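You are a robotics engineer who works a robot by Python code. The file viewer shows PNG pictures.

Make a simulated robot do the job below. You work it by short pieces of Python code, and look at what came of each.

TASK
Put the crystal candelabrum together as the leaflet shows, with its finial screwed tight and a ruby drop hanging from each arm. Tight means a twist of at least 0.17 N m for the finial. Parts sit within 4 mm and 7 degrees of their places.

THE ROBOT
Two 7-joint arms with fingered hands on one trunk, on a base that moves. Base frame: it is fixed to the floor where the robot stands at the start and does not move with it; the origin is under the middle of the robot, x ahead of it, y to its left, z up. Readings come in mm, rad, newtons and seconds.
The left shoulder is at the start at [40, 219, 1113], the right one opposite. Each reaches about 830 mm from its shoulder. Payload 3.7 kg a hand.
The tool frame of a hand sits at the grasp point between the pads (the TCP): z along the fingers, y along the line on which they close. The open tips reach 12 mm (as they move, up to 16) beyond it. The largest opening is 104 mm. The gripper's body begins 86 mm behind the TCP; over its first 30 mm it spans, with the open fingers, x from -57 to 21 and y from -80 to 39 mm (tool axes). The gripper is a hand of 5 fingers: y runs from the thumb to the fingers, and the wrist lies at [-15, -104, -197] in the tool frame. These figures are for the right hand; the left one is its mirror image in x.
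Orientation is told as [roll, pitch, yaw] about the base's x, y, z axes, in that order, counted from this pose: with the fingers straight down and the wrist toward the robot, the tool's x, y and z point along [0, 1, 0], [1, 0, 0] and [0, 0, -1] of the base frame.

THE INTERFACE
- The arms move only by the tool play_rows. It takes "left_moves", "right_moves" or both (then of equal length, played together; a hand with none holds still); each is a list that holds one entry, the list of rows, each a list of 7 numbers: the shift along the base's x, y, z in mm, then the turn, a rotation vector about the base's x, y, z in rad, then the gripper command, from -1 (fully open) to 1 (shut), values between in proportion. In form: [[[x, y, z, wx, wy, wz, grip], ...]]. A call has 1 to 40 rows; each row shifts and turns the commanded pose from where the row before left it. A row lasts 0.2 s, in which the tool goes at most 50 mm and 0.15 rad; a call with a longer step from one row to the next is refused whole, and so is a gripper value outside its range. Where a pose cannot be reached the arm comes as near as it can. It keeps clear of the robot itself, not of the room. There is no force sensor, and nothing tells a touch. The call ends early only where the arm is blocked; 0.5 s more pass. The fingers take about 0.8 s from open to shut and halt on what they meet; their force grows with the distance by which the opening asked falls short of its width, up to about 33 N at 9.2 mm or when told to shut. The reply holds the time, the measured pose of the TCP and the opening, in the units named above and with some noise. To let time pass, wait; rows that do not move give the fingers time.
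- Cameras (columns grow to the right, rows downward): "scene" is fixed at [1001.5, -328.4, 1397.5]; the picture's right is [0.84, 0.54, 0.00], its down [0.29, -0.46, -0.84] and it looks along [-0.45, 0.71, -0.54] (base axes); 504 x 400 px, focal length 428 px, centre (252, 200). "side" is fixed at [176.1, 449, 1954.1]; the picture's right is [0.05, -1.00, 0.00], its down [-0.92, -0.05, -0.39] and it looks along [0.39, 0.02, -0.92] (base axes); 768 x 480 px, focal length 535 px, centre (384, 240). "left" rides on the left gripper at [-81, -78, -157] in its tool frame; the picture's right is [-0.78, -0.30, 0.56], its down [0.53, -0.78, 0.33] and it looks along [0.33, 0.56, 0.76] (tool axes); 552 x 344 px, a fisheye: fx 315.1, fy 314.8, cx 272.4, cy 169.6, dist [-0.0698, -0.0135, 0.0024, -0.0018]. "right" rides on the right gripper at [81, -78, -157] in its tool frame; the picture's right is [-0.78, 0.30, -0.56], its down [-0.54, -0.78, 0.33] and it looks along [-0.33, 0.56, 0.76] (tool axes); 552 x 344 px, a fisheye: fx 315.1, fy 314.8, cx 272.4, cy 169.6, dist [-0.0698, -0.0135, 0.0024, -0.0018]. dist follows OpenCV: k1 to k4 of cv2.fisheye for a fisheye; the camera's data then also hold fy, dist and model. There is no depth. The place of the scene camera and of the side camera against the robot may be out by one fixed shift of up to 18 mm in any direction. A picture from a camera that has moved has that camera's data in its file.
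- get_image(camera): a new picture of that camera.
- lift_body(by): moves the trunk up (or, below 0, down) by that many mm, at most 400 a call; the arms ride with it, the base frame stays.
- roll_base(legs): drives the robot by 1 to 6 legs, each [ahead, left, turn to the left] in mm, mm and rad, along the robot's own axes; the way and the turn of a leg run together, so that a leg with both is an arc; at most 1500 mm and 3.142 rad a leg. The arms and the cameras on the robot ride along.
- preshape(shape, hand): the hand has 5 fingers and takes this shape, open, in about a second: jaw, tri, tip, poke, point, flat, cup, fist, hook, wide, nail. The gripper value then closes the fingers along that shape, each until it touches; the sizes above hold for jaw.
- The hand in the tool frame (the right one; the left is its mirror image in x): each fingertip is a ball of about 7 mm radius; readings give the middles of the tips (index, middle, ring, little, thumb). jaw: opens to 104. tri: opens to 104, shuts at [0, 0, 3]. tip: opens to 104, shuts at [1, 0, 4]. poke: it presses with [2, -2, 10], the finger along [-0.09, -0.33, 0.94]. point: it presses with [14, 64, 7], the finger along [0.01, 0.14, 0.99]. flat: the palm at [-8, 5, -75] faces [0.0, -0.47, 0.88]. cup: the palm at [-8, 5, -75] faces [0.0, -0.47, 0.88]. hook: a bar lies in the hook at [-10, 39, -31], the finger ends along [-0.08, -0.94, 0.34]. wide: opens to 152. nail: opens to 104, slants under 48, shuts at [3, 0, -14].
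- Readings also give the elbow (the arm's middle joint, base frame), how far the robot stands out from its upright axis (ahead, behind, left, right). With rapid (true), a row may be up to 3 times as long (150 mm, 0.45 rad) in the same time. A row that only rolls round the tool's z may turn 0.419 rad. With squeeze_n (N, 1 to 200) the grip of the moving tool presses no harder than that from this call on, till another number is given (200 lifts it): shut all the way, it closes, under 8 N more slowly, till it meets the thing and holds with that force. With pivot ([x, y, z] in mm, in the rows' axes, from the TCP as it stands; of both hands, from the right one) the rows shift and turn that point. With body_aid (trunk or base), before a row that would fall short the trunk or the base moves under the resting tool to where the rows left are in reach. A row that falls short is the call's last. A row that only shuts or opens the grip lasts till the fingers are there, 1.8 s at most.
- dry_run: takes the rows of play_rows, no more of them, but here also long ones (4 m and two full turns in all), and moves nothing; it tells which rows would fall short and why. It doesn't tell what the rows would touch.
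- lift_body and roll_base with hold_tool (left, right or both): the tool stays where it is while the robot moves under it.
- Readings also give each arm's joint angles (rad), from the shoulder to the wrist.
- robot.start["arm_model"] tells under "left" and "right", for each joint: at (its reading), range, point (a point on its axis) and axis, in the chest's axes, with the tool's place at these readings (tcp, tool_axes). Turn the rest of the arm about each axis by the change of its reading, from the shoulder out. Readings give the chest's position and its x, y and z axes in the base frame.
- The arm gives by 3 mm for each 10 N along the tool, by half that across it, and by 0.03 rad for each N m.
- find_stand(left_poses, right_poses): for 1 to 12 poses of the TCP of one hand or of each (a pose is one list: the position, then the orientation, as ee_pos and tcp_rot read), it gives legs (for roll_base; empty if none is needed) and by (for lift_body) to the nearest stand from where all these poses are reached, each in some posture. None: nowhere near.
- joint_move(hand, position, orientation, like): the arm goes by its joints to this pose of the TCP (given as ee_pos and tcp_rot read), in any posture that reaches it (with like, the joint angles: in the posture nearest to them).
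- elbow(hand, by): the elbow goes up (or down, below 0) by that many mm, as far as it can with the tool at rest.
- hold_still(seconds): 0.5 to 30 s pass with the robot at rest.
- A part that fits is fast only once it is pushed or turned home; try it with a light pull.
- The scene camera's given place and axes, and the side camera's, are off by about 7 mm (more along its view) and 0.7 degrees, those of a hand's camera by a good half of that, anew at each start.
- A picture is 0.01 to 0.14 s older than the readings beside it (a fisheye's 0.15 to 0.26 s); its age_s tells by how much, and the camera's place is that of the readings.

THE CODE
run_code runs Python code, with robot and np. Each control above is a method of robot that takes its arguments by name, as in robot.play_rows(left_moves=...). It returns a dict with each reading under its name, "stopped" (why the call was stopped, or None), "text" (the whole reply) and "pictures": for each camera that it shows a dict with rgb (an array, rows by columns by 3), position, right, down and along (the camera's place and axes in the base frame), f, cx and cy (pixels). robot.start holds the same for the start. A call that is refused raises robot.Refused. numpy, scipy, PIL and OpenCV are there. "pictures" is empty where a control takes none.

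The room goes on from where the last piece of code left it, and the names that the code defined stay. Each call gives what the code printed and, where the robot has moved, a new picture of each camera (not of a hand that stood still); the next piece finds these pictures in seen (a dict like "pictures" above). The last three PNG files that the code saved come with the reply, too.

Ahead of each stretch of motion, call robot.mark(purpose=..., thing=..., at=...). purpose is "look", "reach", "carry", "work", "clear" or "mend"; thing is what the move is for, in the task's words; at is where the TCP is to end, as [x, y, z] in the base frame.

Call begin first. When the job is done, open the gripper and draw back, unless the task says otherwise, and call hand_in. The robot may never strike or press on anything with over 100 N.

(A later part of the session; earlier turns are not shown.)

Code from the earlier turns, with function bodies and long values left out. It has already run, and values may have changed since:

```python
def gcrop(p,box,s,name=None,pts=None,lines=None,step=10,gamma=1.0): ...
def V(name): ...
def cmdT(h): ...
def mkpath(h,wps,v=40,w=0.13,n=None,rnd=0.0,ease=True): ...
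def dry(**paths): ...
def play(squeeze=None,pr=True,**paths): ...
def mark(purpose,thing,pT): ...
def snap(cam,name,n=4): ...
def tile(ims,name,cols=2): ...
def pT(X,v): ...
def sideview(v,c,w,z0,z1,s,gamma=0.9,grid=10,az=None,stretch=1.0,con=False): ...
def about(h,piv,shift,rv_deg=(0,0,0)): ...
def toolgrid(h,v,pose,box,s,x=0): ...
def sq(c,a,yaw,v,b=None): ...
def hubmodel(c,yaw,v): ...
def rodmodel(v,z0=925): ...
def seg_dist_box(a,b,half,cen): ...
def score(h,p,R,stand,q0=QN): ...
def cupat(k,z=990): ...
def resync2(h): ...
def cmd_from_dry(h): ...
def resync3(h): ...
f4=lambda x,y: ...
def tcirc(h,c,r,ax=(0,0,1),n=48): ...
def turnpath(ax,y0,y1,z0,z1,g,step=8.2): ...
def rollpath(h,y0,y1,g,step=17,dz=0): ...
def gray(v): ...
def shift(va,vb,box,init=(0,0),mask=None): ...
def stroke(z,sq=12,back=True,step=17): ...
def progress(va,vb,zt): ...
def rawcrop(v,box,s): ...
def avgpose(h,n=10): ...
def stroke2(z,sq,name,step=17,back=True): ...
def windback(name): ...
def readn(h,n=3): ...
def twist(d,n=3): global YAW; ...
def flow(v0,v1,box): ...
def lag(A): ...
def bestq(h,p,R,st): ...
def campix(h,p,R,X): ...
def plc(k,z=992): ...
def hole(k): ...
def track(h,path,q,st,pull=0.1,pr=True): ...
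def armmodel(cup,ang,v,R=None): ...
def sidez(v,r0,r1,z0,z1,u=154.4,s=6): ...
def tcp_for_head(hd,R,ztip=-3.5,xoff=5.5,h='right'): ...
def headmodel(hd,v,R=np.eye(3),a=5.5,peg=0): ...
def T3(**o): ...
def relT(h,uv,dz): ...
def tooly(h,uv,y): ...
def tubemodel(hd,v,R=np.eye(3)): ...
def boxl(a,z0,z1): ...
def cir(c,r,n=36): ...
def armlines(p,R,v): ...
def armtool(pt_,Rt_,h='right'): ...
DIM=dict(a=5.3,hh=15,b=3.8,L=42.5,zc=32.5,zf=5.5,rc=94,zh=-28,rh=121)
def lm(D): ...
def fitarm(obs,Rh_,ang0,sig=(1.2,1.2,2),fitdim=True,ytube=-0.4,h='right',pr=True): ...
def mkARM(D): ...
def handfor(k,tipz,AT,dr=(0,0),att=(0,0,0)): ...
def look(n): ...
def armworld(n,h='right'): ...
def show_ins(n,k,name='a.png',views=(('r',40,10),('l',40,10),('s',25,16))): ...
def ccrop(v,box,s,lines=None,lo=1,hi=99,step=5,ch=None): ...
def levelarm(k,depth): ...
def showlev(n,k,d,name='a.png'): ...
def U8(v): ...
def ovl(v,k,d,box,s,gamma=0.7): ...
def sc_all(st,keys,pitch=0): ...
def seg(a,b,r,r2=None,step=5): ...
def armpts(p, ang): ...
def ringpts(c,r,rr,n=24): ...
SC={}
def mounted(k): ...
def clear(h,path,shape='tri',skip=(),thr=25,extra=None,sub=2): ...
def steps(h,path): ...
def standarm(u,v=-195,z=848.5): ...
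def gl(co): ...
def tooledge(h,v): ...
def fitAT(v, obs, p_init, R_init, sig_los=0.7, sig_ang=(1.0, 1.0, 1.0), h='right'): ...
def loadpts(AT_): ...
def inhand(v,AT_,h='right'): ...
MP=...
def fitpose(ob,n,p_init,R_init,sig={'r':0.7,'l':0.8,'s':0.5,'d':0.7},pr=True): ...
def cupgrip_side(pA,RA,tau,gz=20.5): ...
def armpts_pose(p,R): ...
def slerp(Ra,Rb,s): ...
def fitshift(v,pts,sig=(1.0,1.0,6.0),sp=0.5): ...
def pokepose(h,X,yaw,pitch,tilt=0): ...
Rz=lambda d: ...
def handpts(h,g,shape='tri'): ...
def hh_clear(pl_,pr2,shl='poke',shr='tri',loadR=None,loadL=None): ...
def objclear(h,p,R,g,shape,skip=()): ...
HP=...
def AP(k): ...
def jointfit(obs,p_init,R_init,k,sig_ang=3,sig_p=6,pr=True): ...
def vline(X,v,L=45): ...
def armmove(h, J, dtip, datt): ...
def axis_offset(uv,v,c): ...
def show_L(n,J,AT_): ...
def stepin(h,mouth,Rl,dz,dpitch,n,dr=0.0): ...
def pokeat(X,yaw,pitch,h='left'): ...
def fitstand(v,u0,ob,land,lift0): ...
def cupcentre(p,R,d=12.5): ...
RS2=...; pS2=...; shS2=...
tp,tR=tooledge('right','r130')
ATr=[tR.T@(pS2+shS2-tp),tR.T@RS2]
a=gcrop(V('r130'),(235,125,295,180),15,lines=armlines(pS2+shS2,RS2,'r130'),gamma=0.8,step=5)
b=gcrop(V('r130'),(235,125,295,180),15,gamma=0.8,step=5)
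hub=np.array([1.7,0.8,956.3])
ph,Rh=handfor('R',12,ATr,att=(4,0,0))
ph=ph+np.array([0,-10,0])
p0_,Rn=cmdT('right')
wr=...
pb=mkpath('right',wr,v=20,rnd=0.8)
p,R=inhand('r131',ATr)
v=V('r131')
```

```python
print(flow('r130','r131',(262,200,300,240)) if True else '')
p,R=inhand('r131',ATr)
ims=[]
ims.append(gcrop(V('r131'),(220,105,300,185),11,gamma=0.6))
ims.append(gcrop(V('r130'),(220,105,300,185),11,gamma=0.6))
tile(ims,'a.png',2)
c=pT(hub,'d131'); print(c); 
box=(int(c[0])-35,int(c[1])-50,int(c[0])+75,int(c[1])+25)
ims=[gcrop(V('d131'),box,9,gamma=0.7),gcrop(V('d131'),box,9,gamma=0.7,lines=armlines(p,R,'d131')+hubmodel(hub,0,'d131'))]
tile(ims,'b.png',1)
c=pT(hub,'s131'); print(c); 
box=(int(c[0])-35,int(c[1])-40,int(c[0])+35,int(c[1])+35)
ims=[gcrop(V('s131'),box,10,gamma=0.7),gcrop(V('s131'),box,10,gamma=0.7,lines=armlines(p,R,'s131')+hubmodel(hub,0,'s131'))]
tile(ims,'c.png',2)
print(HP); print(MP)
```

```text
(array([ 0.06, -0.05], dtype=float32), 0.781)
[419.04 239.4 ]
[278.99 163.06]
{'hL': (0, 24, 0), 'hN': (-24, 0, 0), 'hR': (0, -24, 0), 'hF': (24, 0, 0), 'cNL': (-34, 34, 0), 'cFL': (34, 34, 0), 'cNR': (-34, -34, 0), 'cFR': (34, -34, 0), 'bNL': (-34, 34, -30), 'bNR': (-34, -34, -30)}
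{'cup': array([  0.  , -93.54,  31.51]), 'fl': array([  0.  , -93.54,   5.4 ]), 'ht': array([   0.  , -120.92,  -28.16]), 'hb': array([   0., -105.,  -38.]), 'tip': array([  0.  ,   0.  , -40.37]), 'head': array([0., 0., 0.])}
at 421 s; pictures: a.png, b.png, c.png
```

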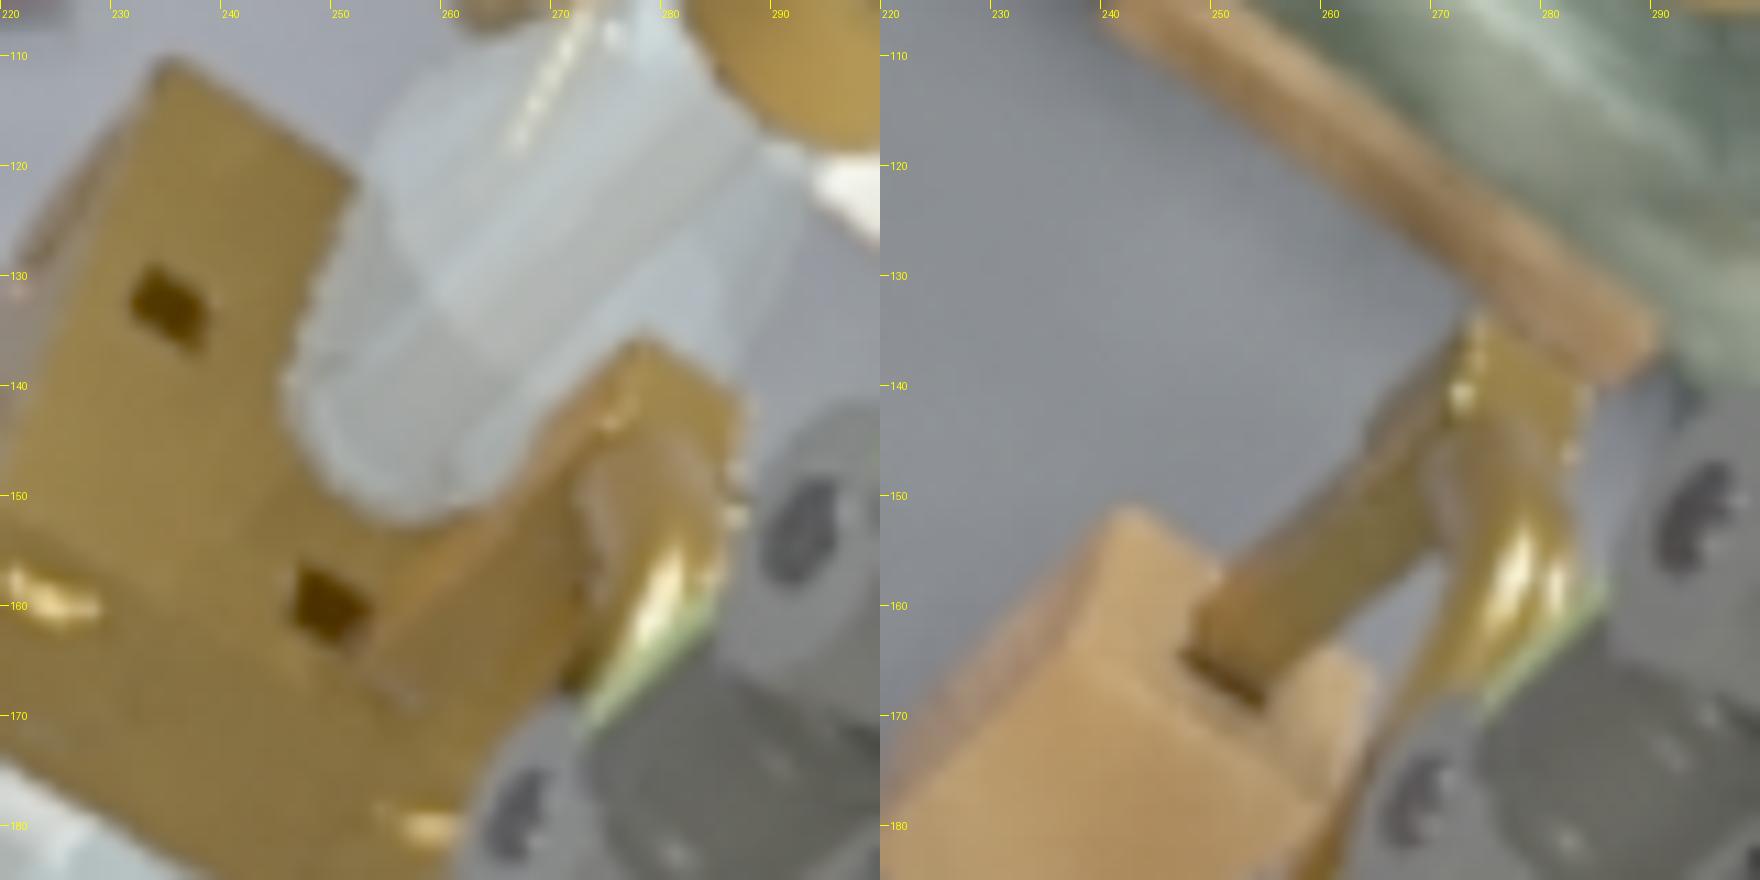

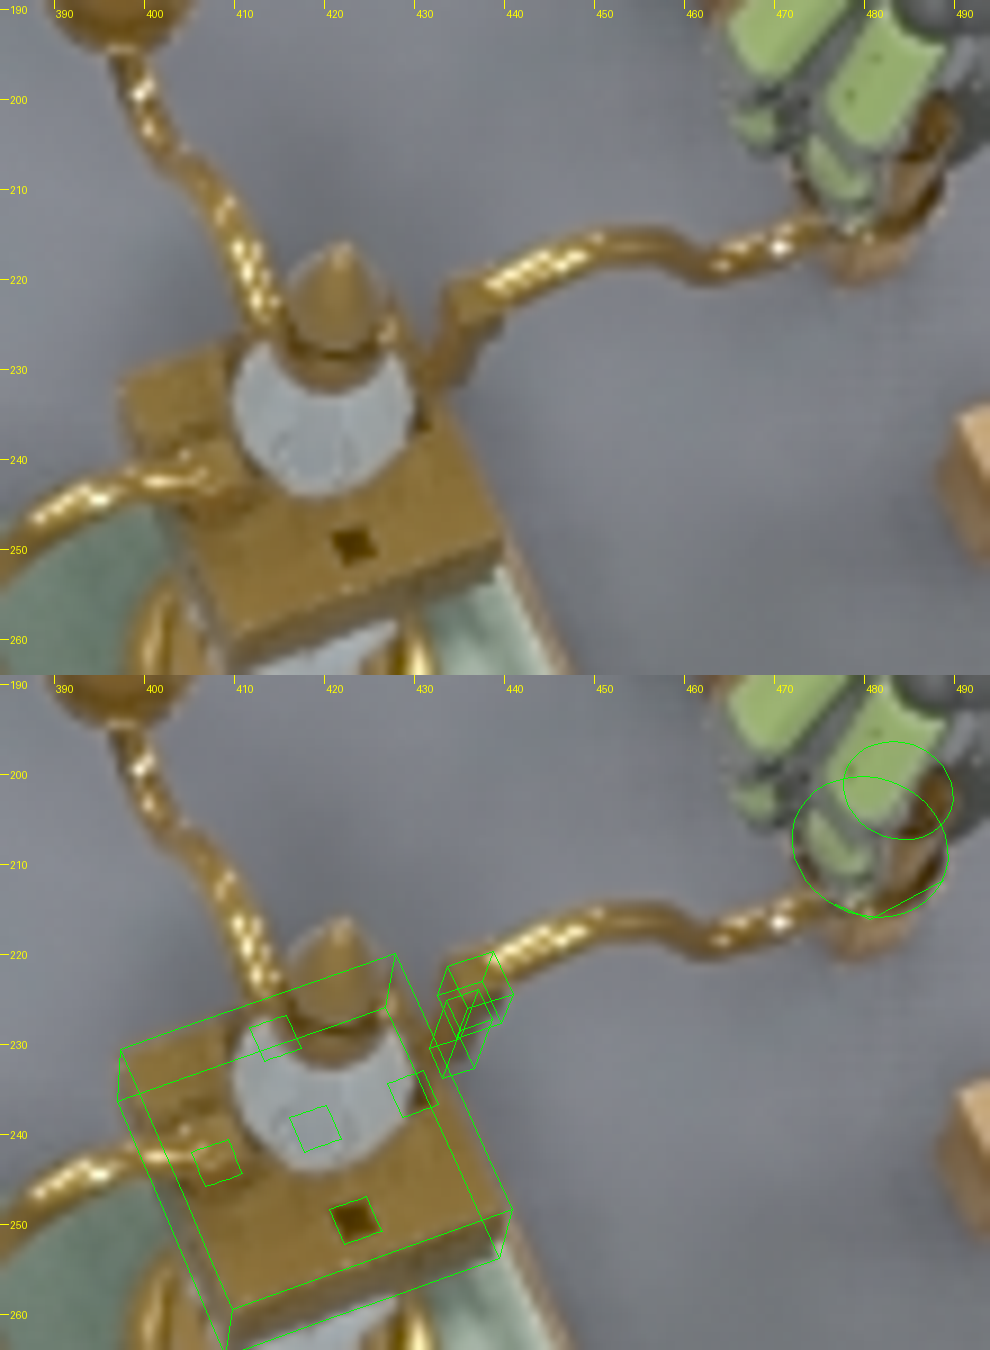

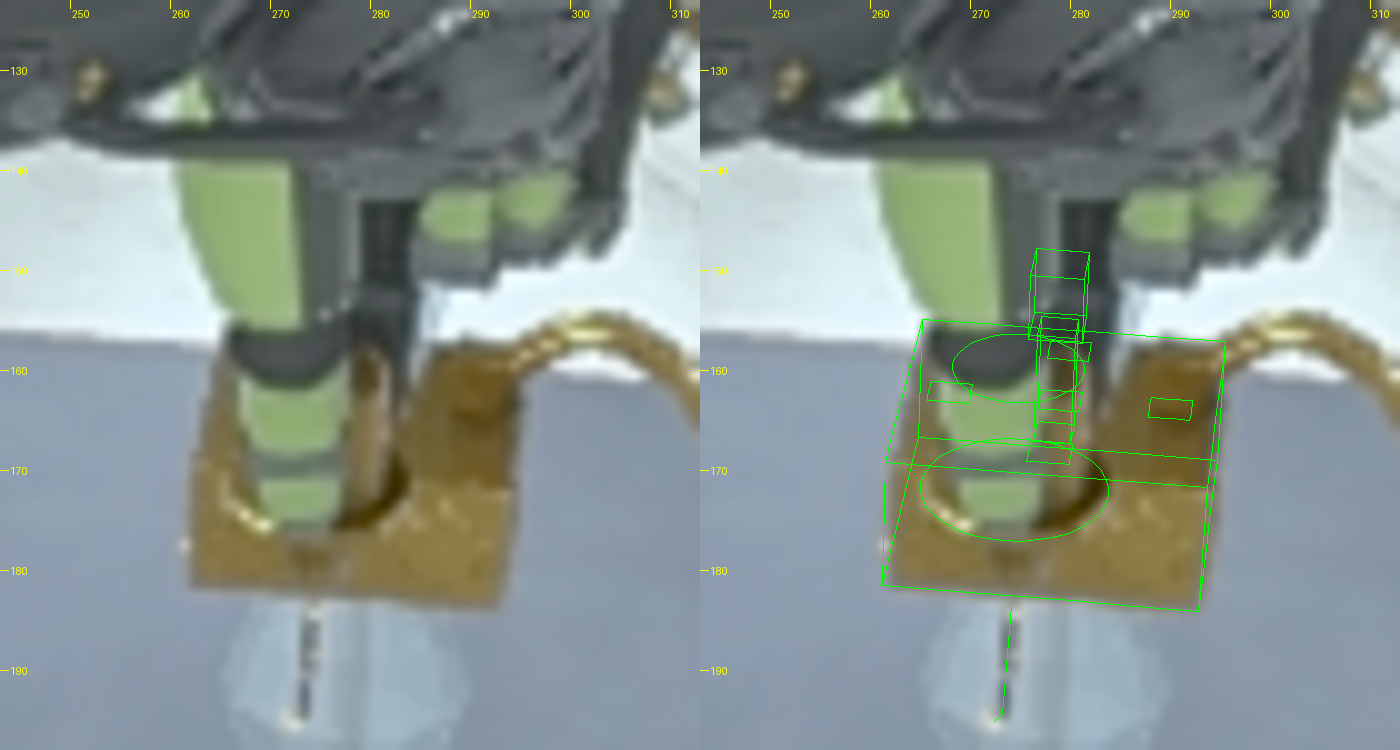

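```python
print(DIM)
obs={'r131':{'t-+':(278.6,135.5),'t++':(288,141.5),'t--':(275.5,143.5,1.0),'p--':(251.3,165),'p+-':(258,169.5),'cup':(281.3,219.3),'hN':(235.3,133,0.4),'hR':(249.8,160.2,0.4),'cNL':(235.3,109.8),'bNR':(206,165)},
     'd131':{'hN':(423.3,249.5,0.4),'cNL':(409.5,259.8),'cNR':(440,249),'cFL':(397,231),'head':(436,222.5,0.8),'fl':(480.7,208,0.8)},
     's131':{'bNR':(261.8,181.8),'cFR':(294.5,172,0.8),'fl':(274.3,171.8,0.8),'ht':(272.5,194.7,0.7)}}
J=jointfit(obs,p,R,'R'); J['n']=131
v='r131'
gcrop(V(v),(220,105,300,185),11,'a.png',gamma=0.6,lines=armlines(J['p']+J['sh'][v],J['R'],v)+hubmodel(hub+J['sh'][v],0,v))
```

```text
{'a': np.float64(5.481894323559619), 'hh': np.float64(14.987286025438026), 'b': np.float64(3.885978687670863), 'L': np.float64(40.36677734697175), 'zc': np.float64(31.511696214956544), 'zf': np.float64(5.404942325758556), 'rc': np.float64(93.53980838400095), 'zh': np.float64(-28.160274088619843), 'rh': np.float64(120.92403929884141)}
res [-0.8 -0.6 -0.4  1.2 -0.1 -0.1  0.7 -0.3  0.5 -0.4  0.4 -0.4  0.8 -0.6  0.3  1.   0.4 -1.  -2.5  1.2 -0.6  0.8 -0.2 -0.   0.8 -0.8 -0.2 -0.2  1.1 -0.8 -0.   0.4 -0.1 -0.8 -0.3 -0.6  0.7  0.5 -0.6  1. ]
hub yaw 0.28 cam shifts {'r131': array([ 0.7,  2.1, -0.4]), 'd131': array([ 0.1,  1.1, -0.5]), 's131': array([0.9, 0.5, 0.5])}
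tip-hole [  3.17 -10.17   9.87] att (cup down+, roll, yaw) [ 4.33  0.73 -2.09] sd [0.53 0.85 0.8  0.27 0.63 0.35]
at 421 s; pictures: a.png
```

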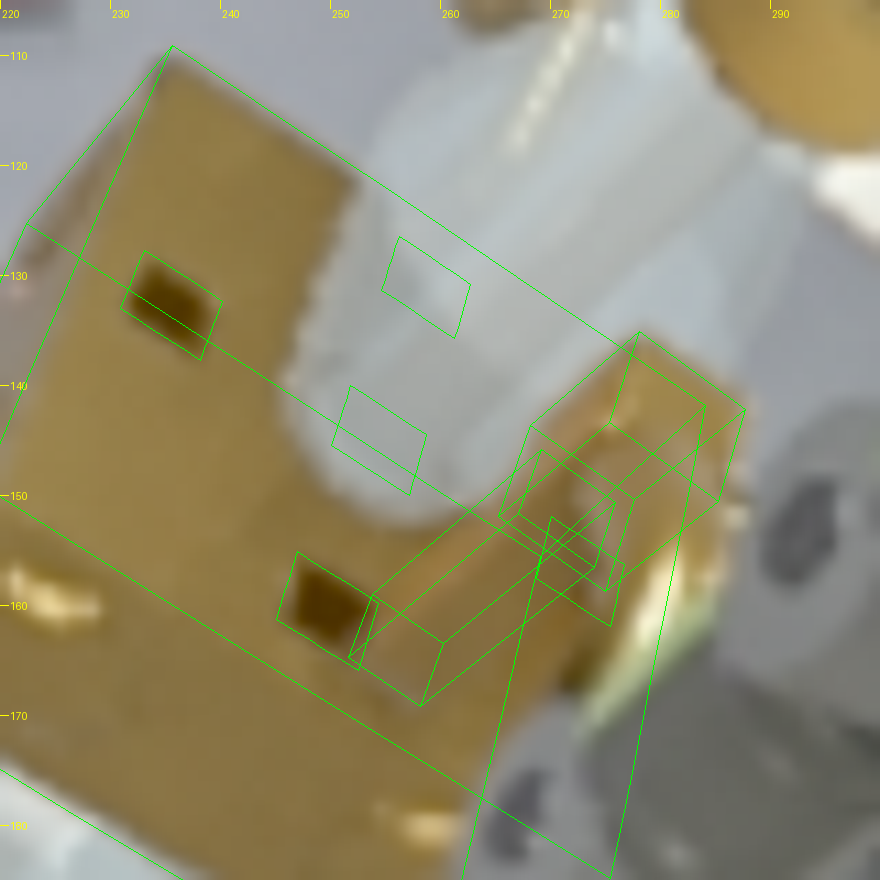

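```python
p1,R1=armmove('right',J,np.array([-3.17,9.4,-6.6]),(-0.3,-0.6,2.2))
print(np.round(p1,1))
mark('carry','arm',p1)
path=mkpath('right',[(p1,R1,1.0)],n=4)
r=play(right=path); look(132)
v='r132'
J0=J
tp,tR=tooledge('right','r131'); ATr2=(tR.T@(J['p']+J['sh']['r131']-tp),tR.T@J['R'])
p,R=inhand('r132',ATr2); print(np.round(p+R@MP['tip']-hub,1))
ims=[gcrop(V(v),(225,115,305,195),11,gamma=0.6),gcrop(V(v),(225,115,305,195),11,gamma=0.6,lines=armlines(p,R,v)+hubmodel(hub+J['sh']['r131'],0,v))]
tile(ims,'a.png',2)
gcrop(V('d132'),(390,200,490,265),12,'b.png',gamma=0.7)
```

```text
[   0.1 -122.8 1018.9]
t=422.0 right T [   0.91 -121.73 1016.  ] d [ 0.82  1.04 -2.92] drot [ 0.07 -0.03 -0.07] w 12.4 q [ 1.52  1.14 -1.42  1.69  2.33 -1.26 -1.11] elb [-239. -402. 1151.] chest 1161.5
[  0.5 -21.8   3.3]
at 422 s; pictures: scene, right, side, a.png, b.png
```

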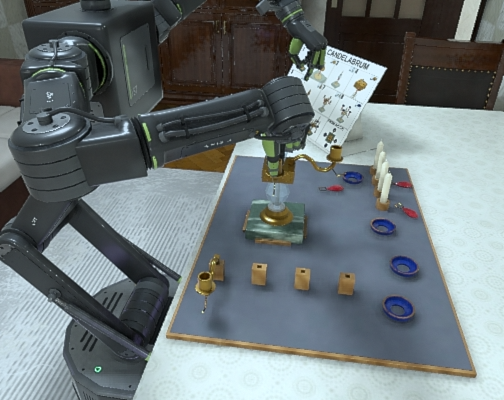

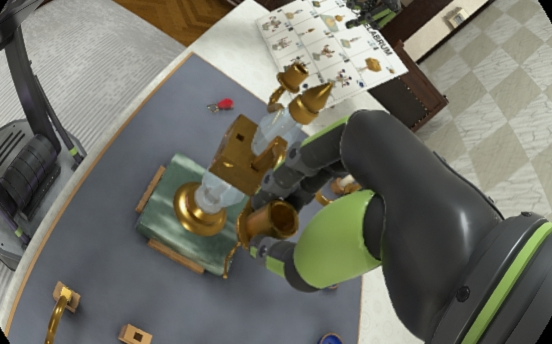

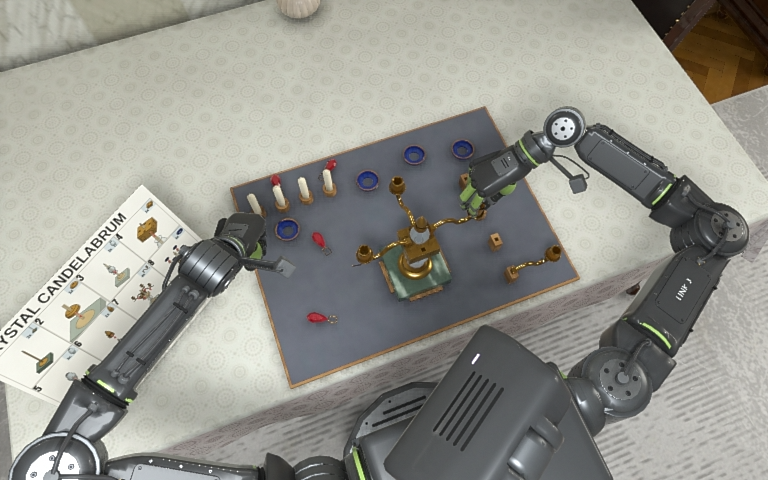

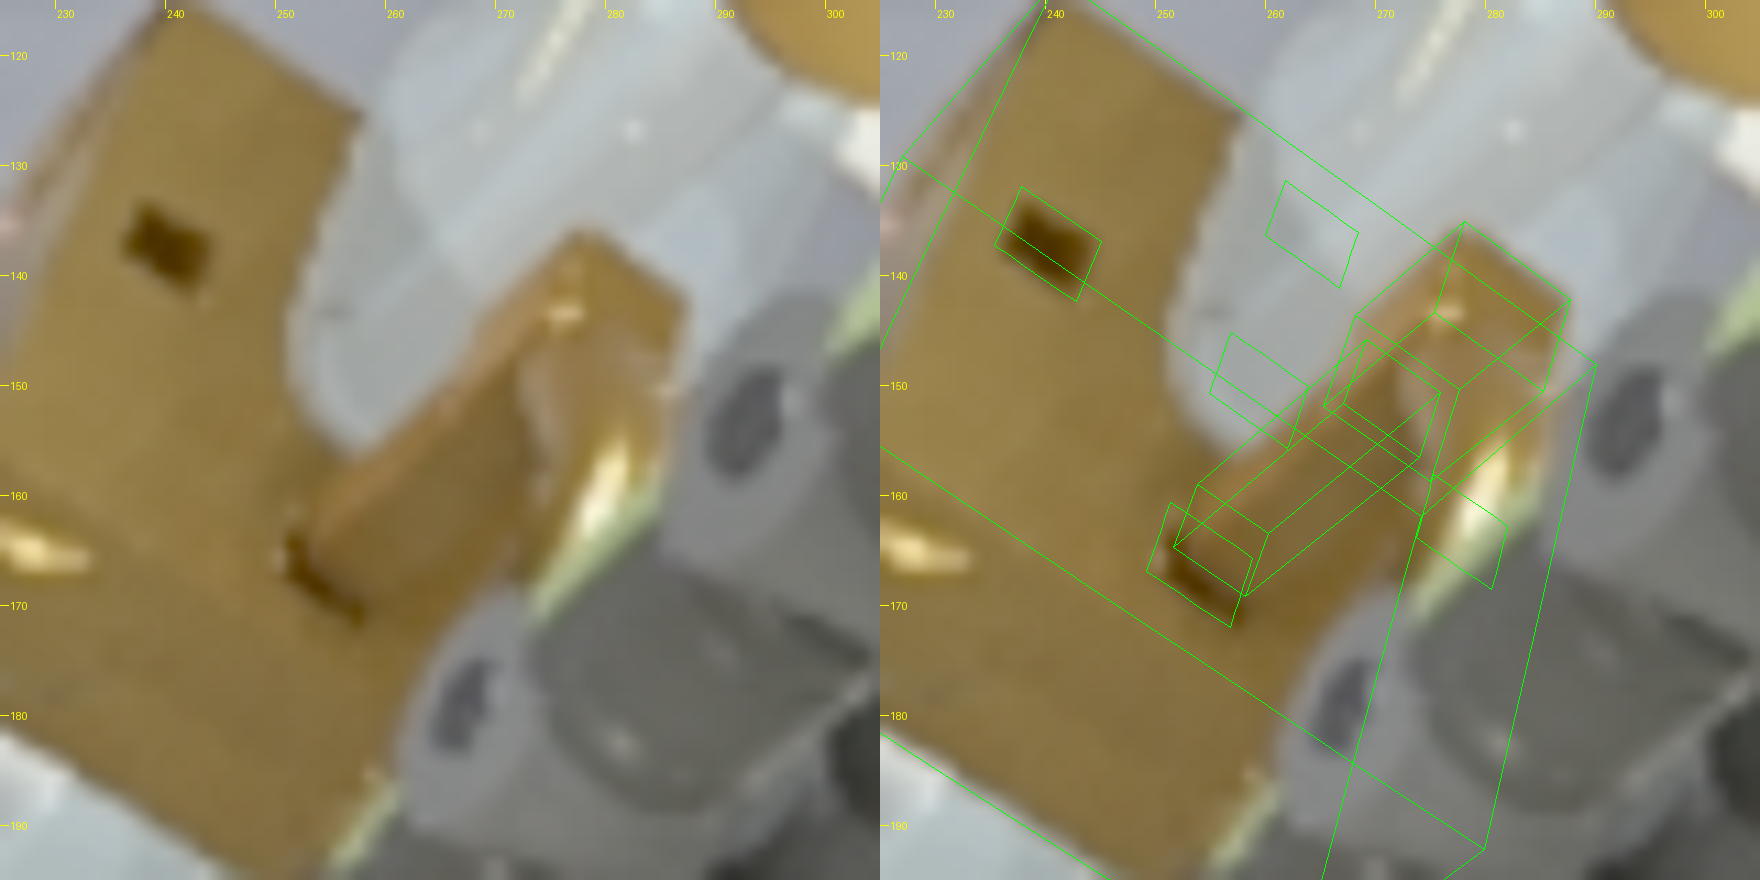

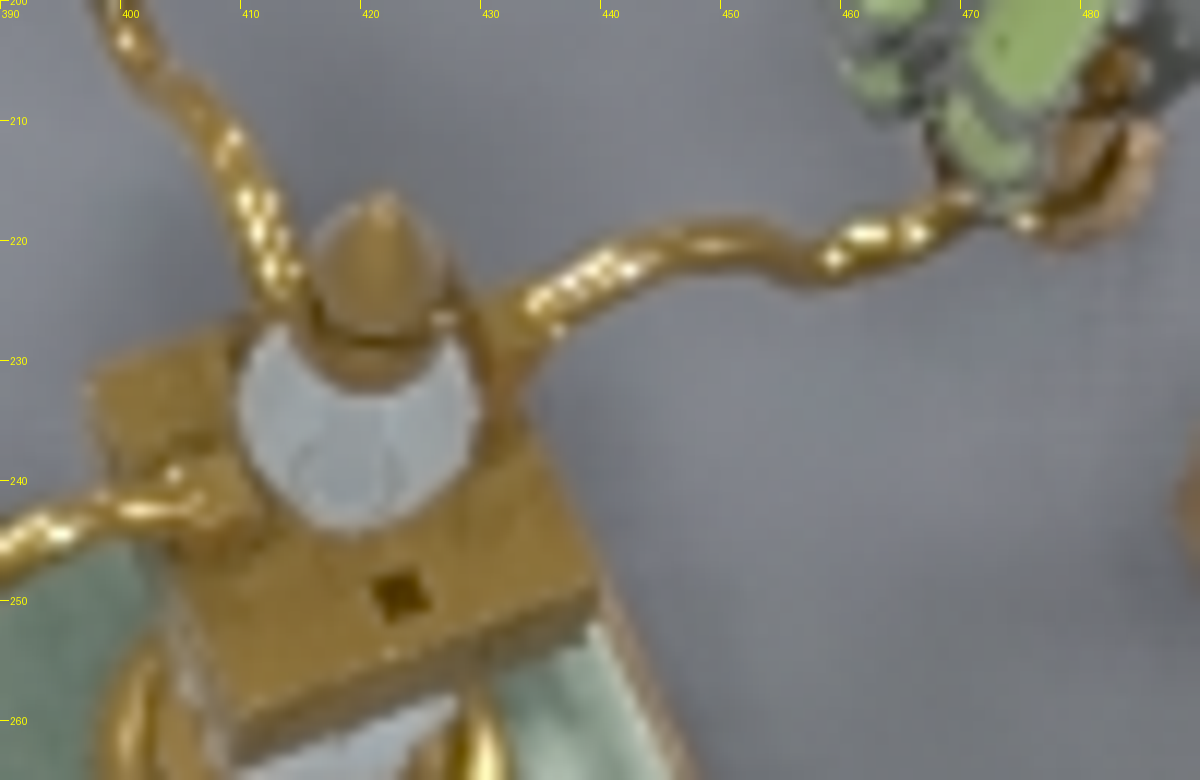

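```python
J=dict(J0); J['tip']=p+R@MP['tip']; J['sh']={}
p2,R2=armmove('right',J,np.array([0.3,0.2,-7.0]),(-0.2,0,0))
mark('carry','arm',p2)
r=play(right=mkpath('right',[(p2,R2,1.0)],n=4)); look(133)
v='r133'
p,R=inhand(v,ATr2); print(np.round(p+R@MP['tip']-hub,1))
ims=[gcrop(V(v),(225,115,305,195),11,gamma=0.6),gcrop(V(v),(225,115,305,195),11,gamma=0.6,lines=armlines(p,R,v)+hubmodel(hub+J0['sh']['r131'],0,v))]
tile(ims,'a.png',2)
print(flow('r132','r133',(268,132,292,166)),flow('r132','r133',(262,200,300,240)))
print(flow('d132','d133',(398,215,440,262)))
```

```text
t=423.0 right T [  -0.3  -121.72 1011.4 ] d [-0.68  0.63 -0.87] drot [ 0.38 -0.03 -0.18] w 12.3 q [ 1.51  1.14 -1.43  1.69  2.33 -1.25 -1.12] elb [-241. -400. 1146.] chest 1161.5
[  1.9 -22.4  -3.1]
(array([ 1.21, -0.62], dtype=float32), 0.968) (array([0.02, 0.18], dtype=float32), 0.977)
(array([0.04, 0.1 ], dtype=float32), 0.968)
at 423 s; pictures: scene, right, side, a.png
```

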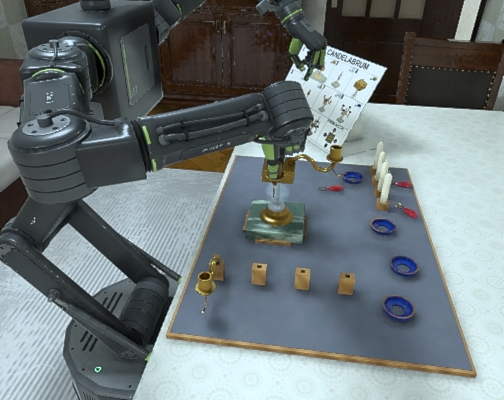

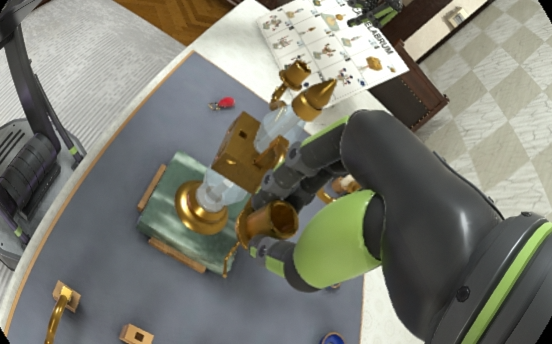

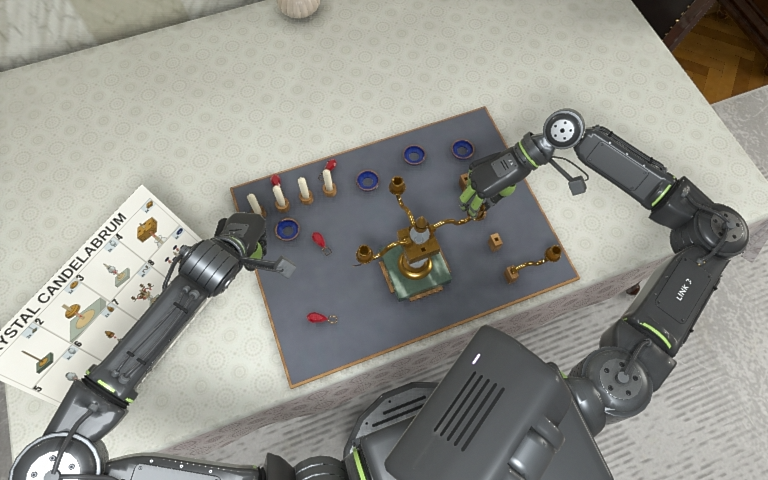

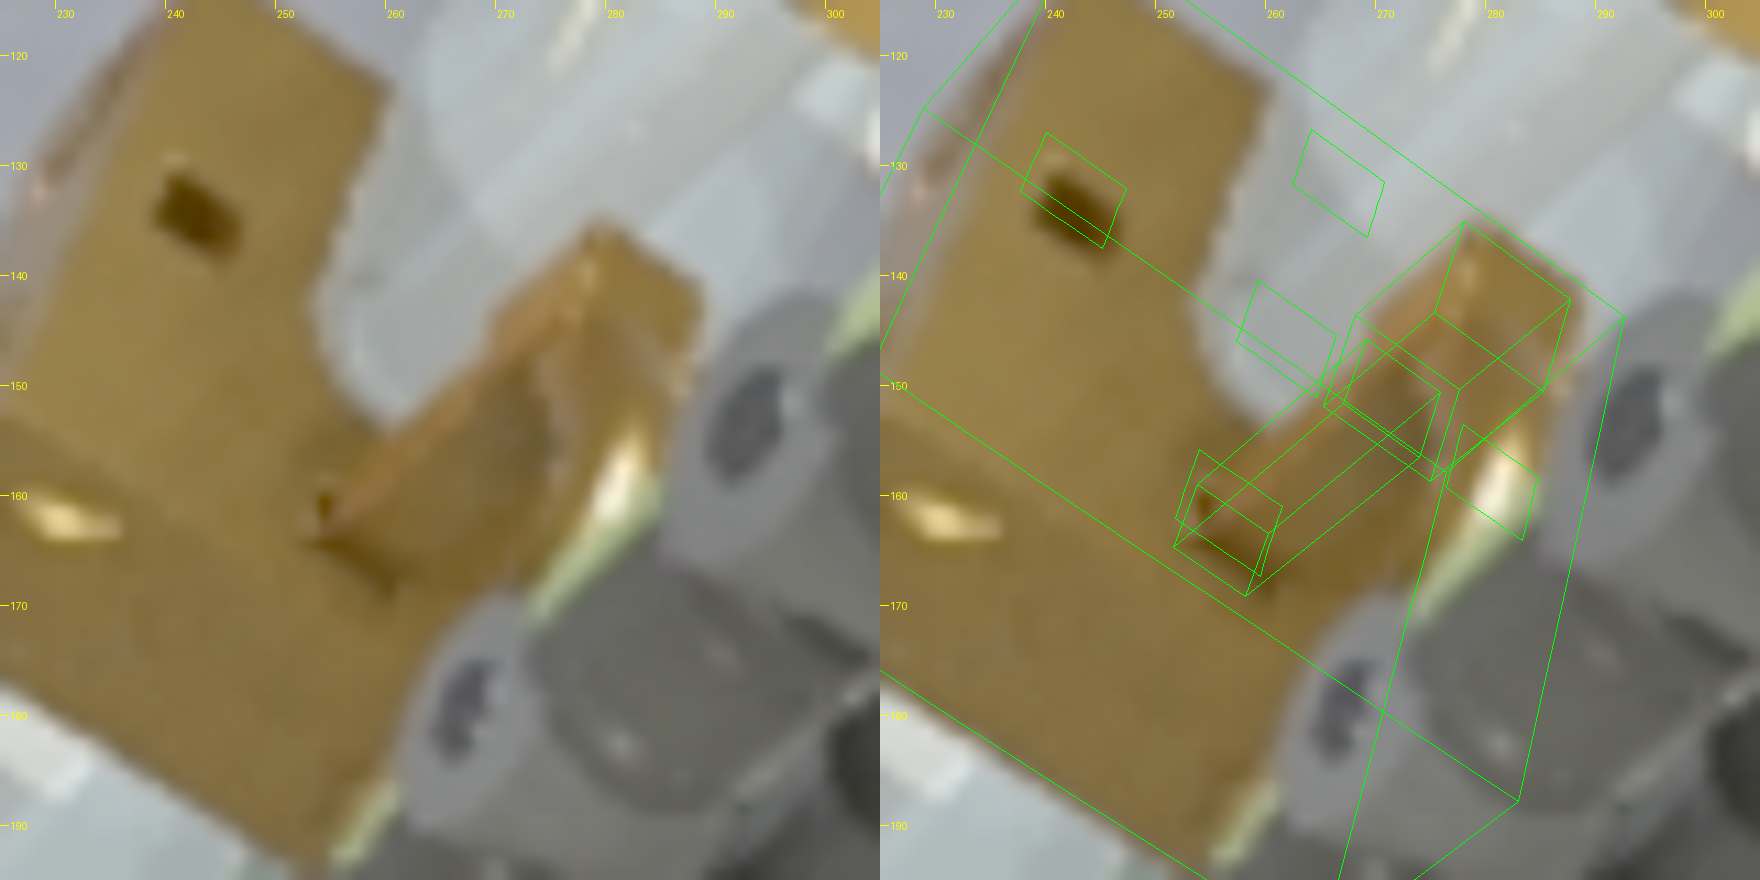

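```python
def enh(v,box,s,lo=None,hi=None,lines=None,step=5):
    a=np.asarray(V(v)['rgb'],float); sub=a[box[1]:box[3],box[0]:box[2]]
    lo=sub.min(axis=(0,1)) if lo is None else lo; hi=np.percentile(sub,98,axis=(0,1)) if hi is None else hi
    b=np.clip((a-lo)/(hi-lo),0,1)*255
    return gcrop({'rgb':b},box,s,lines=lines,step=step)
# a few more pictures, averaged against grain
def avg(cam,name,n=6):
    snap(cam,name); acc=np.asarray(V(name)['rgb'],float)
    for i in range(n-1): acc=acc+np.asarray(robot.get_image(camera=cam)['pictures'][cam]['rgb'],float)
    V(name)['rgb']=(acc/n)
avg('right','r134')
box=(243,150,273,178)
ims=[enh(v,box,22) for v in ('r131','r132','r133','r134')]
tile(ims,'a.png',2)
```

```text
Traceback (most recent call last):
  File "code11", line 3, in snap
    p=avg(cam,n); VIEWS[name]=(cam,p); return V(name)
  File "code236", line 8, in avg
    snap(cam,name); acc=np.asarray(V(name)['rgb'],float)
    ~~~~^^^^^^^^^^
  File "code11", line 3, in snap
    p=avg(cam,n); VIEWS[name]=(cam,p); return V(name)
  File "code236", line 8, in avg
    snap(cam,name); acc=np.asarray(V(name)['rgb'],float)
    ~~~~^^^^^^^^^^
RecursionError: maximum recursion depth exceeded
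at 423 s; pictures: none, as the robot has not moved
```

```python
import linecache
def avg(cam,n=6):
    ims=[robot.get_image(camera=cam) for i in range(n)]
    p=dict(ims[-1]['pictures'][cam])
    p['rgb']=np.mean([i['pictures'][cam]['rgb'].astype(float) for i in ims],0)
    return p
snap('right','r134',8)
box=(243,150,273,178)
ims=[enh(v,box,24) for v in ('r131','r132','r133','r134')]
tile(ims,'a.png',2)
```

```text
at 423 s; pictures: a.png
```

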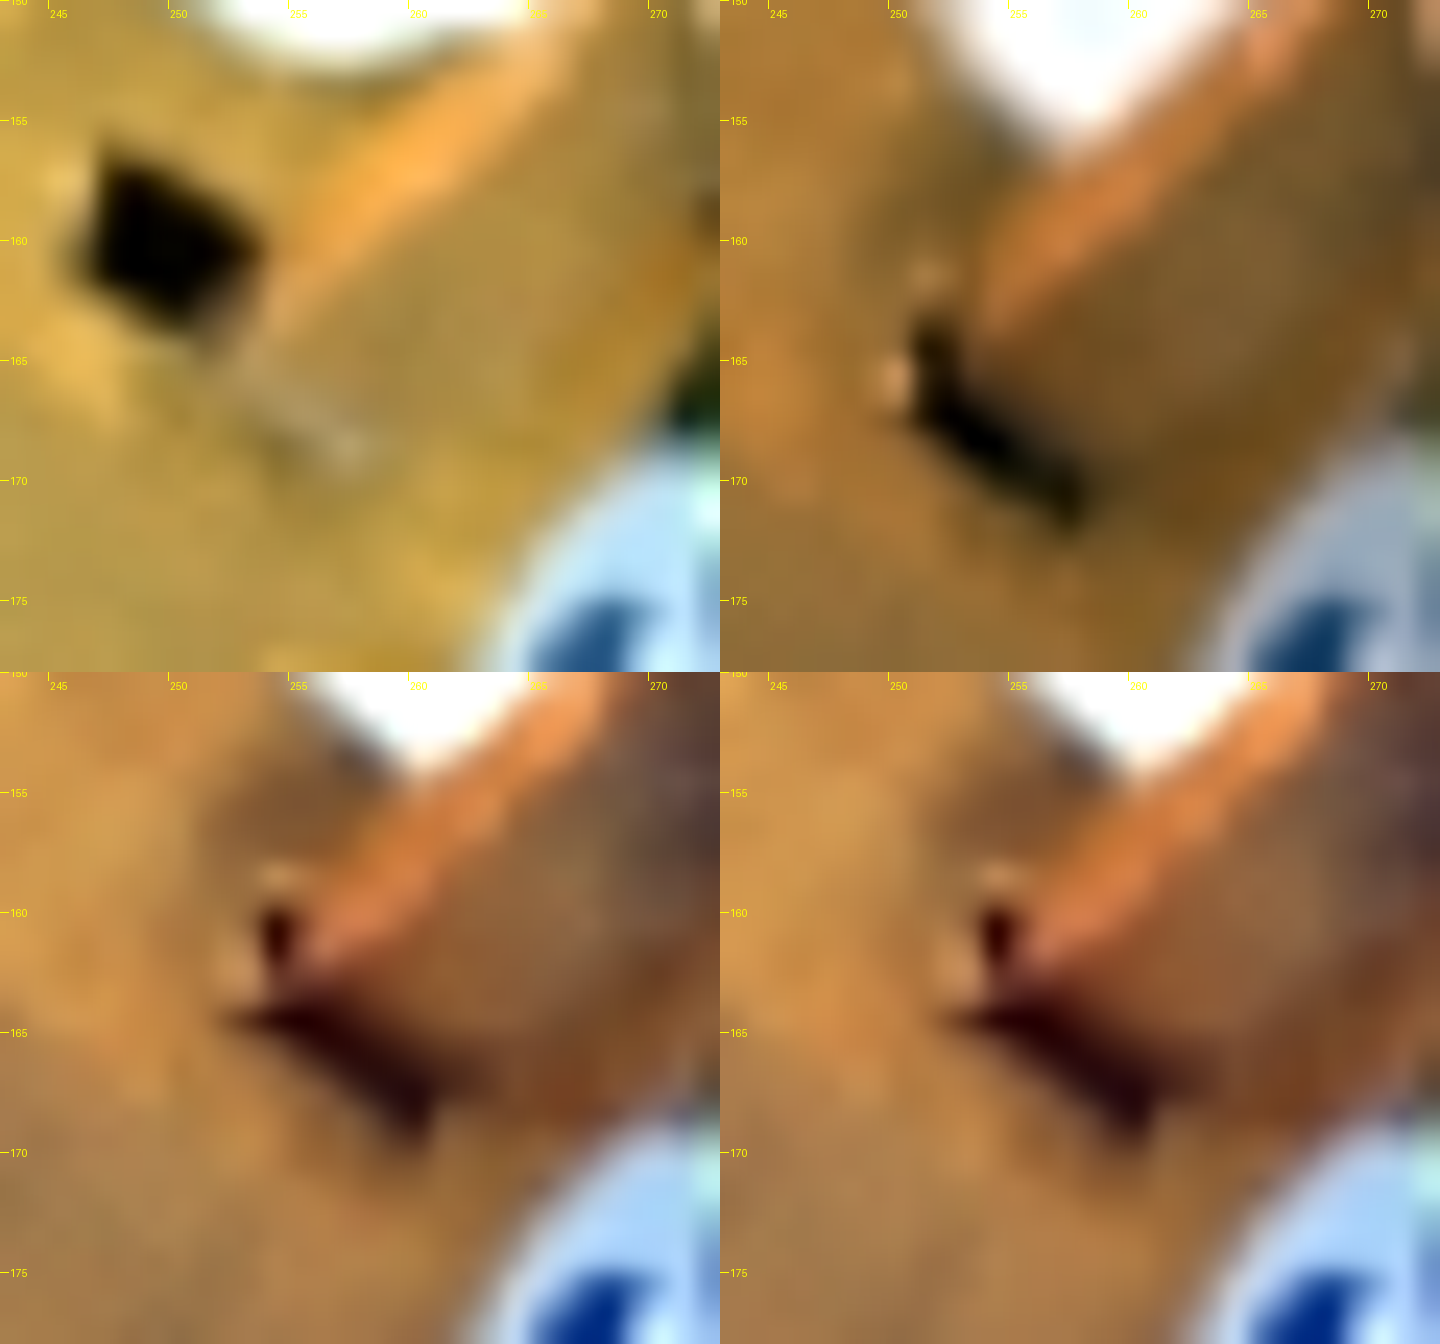

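```python
snap('side','d134',10); snap('scene','s134',10)
p,R=inhand('r134',ATr2); p=p-J0['sh']['r131']
box=(412,212,452,246)
ims=[gcrop(V(v),box,20,gamma=0.7,step=5) for v in ('d131','d132','d134')]
ims.append(gcrop(V('d134'),box,20,gamma=0.7,step=5,lines=armlines(p+J0['sh']['d131'],R,'d134')+hubmodel(hub+J0['sh']['d131'],0,'d134')))
tile(ims,'a.png',2)
box=(260,140,300,200)
ims=[gcrop(V(v),box,13,gamma=0.7,step=5) for v in ('s131','s132','s134')]
tile(ims,'b.png',3)
for v in ('r134','d134','s134'):
    X=hub+[0,-24,0]; print(v,[np.round(np.array(pT(X+d,v))-np.array(pT(X,v)),2) for d in np.eye(3)])
print(flow('d131','d132',(436,212,472,226)),flow('d132','d134',(434,214,470,228)))
print(flow('s131','s132',(266,184,282,200)),flow('s132','s134',(266,186,282,202)))
```

```text
r134 [array([0.85, 0.58]), array([ 0.23, -0.7 ]), array([ 0.6 , -0.55])]
d134 [array([-0.19, -0.42]), array([-0.45,  0.16]), array([ 0.04, -0.2 ])]
s134 [array([0.47, 0.04]), array([ 0.04, -0.22]), array([ 0.02, -0.42])]
None (array([-0.25,  0.78], dtype=float32), 0.856)
None (array([-0.24, -0.15], dtype=float32), 0.635)
at 423 s; pictures: a.png, b.png
```

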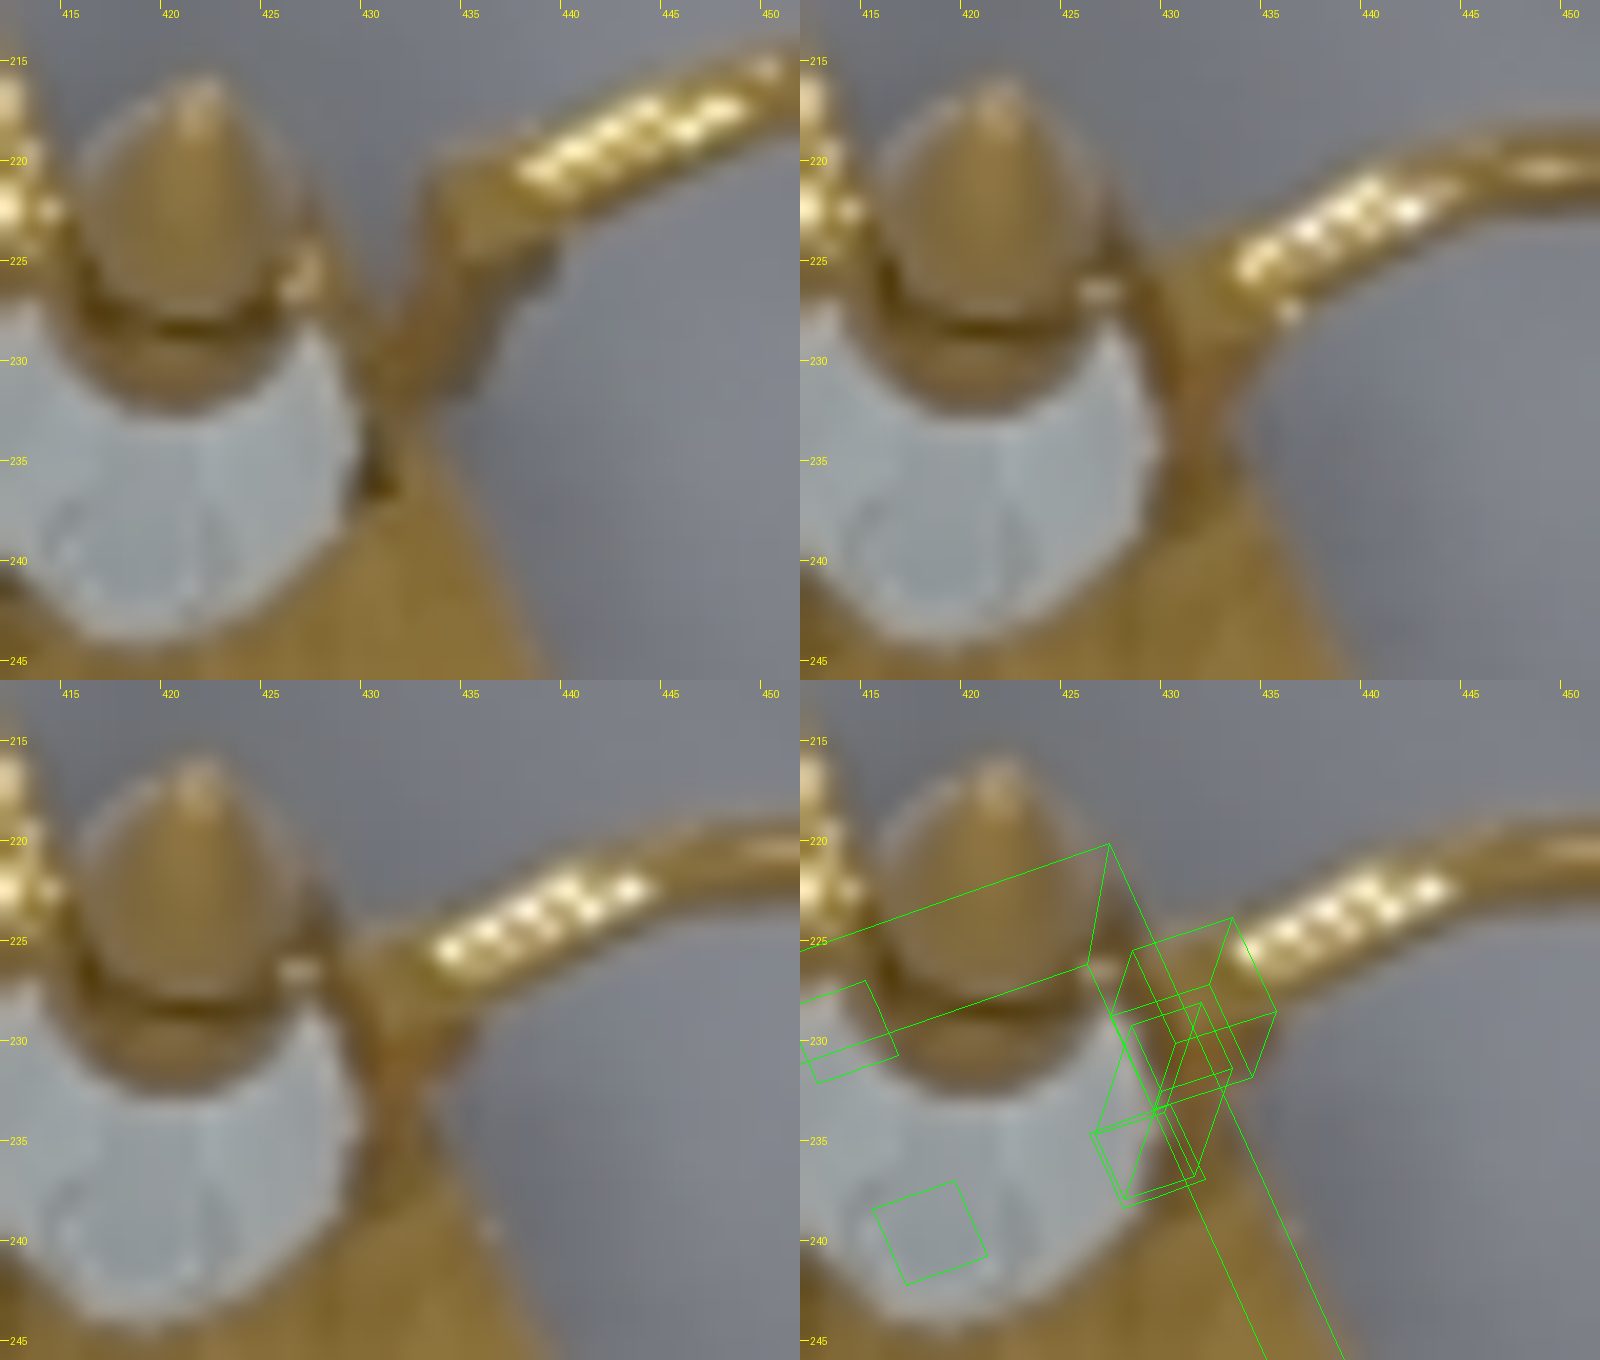

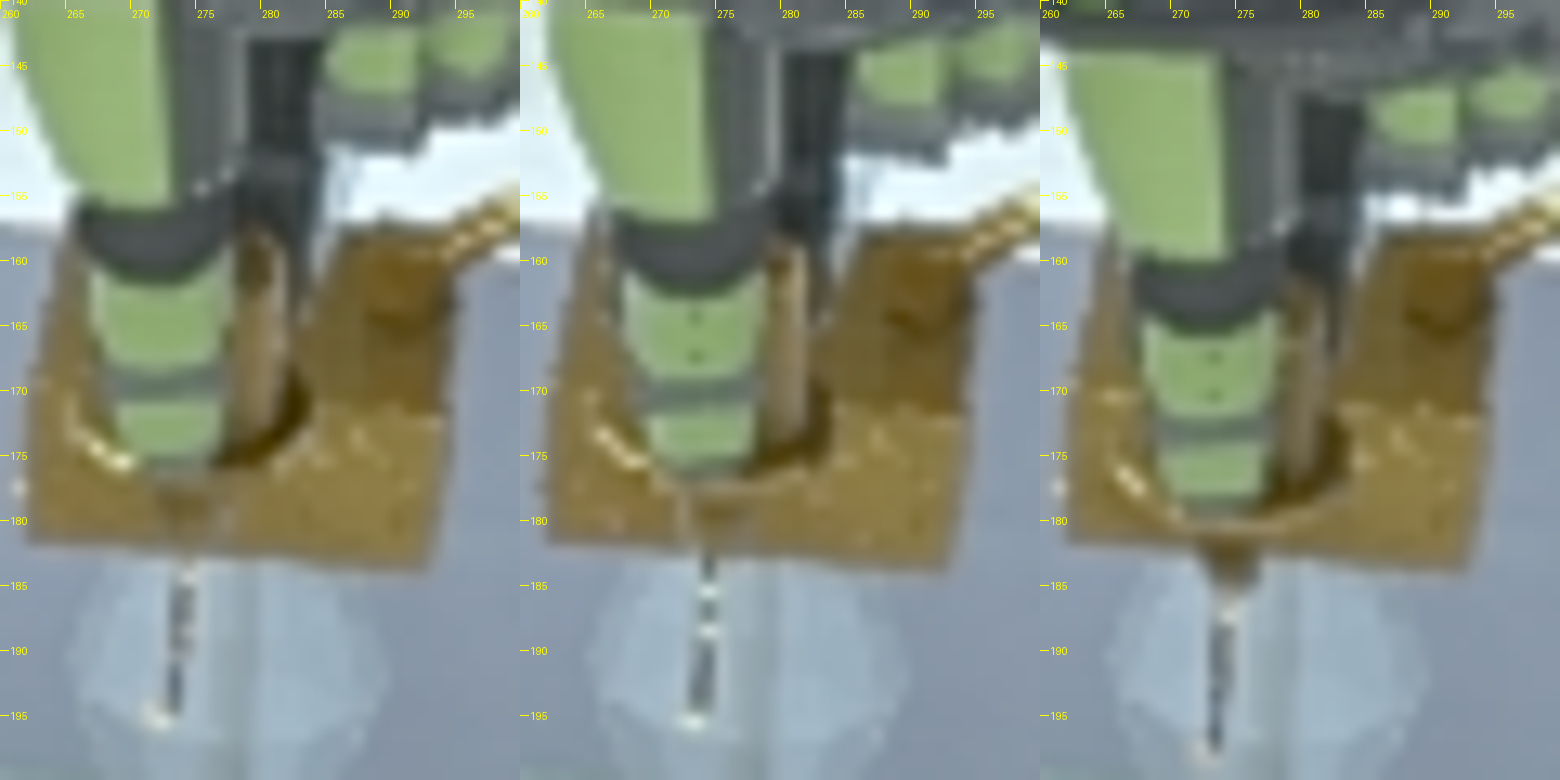

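```python
p,R=inhand('r134',ATr2); J['tip']=p+R@MP['tip']
p3,R3=armmove('right',J,np.array([-0.6,-1.1,0.0]),(0,0,0))
mark('carry','arm',p3)
r=play(right=mkpath('right',[(p3,R3,1.0)],n=2)); look(135)
box=(240,130,295,180)
ims=[gcrop(V(v),box,15,gamma=0.6,step=5) for v in ('r134','r135')]
tile(ims,'a.png',2)
print('head',flow('r132','r135',(268,132,292,166)),'cup',flow('r132','r135',(262,200,300,240)),'hub',flow('r134','r135',(232,126,252,144)))
print(flow('d134','d135',(398,215,425,262)),flow('d134','d135',(434,214,470,228)))
```

```text
t=424.4 right T [  -1.35 -123.55 1010.5 ] d [-1.14 -0.09 -1.77] drot [-0.13  0.02 -0.23] w 12.5 q [ 1.51  1.14 -1.43  1.7   2.32 -1.25 -1.12] elb [-240. -404. 1147.] chest 1161.5
head (array([ 0.68, -1.87], dtype=float32), 0.851) cup (array([-1.1 , -0.48], dtype=float32), 0.958) hub (array([ 2.14, -2.37], dtype=float32), 0.896)
(array([ 0.01, -0.06], dtype=float32), 0.985) (array([0.23, 0.22], dtype=float32), 0.788)
at 424 s; pictures: scene, side, a.png
```

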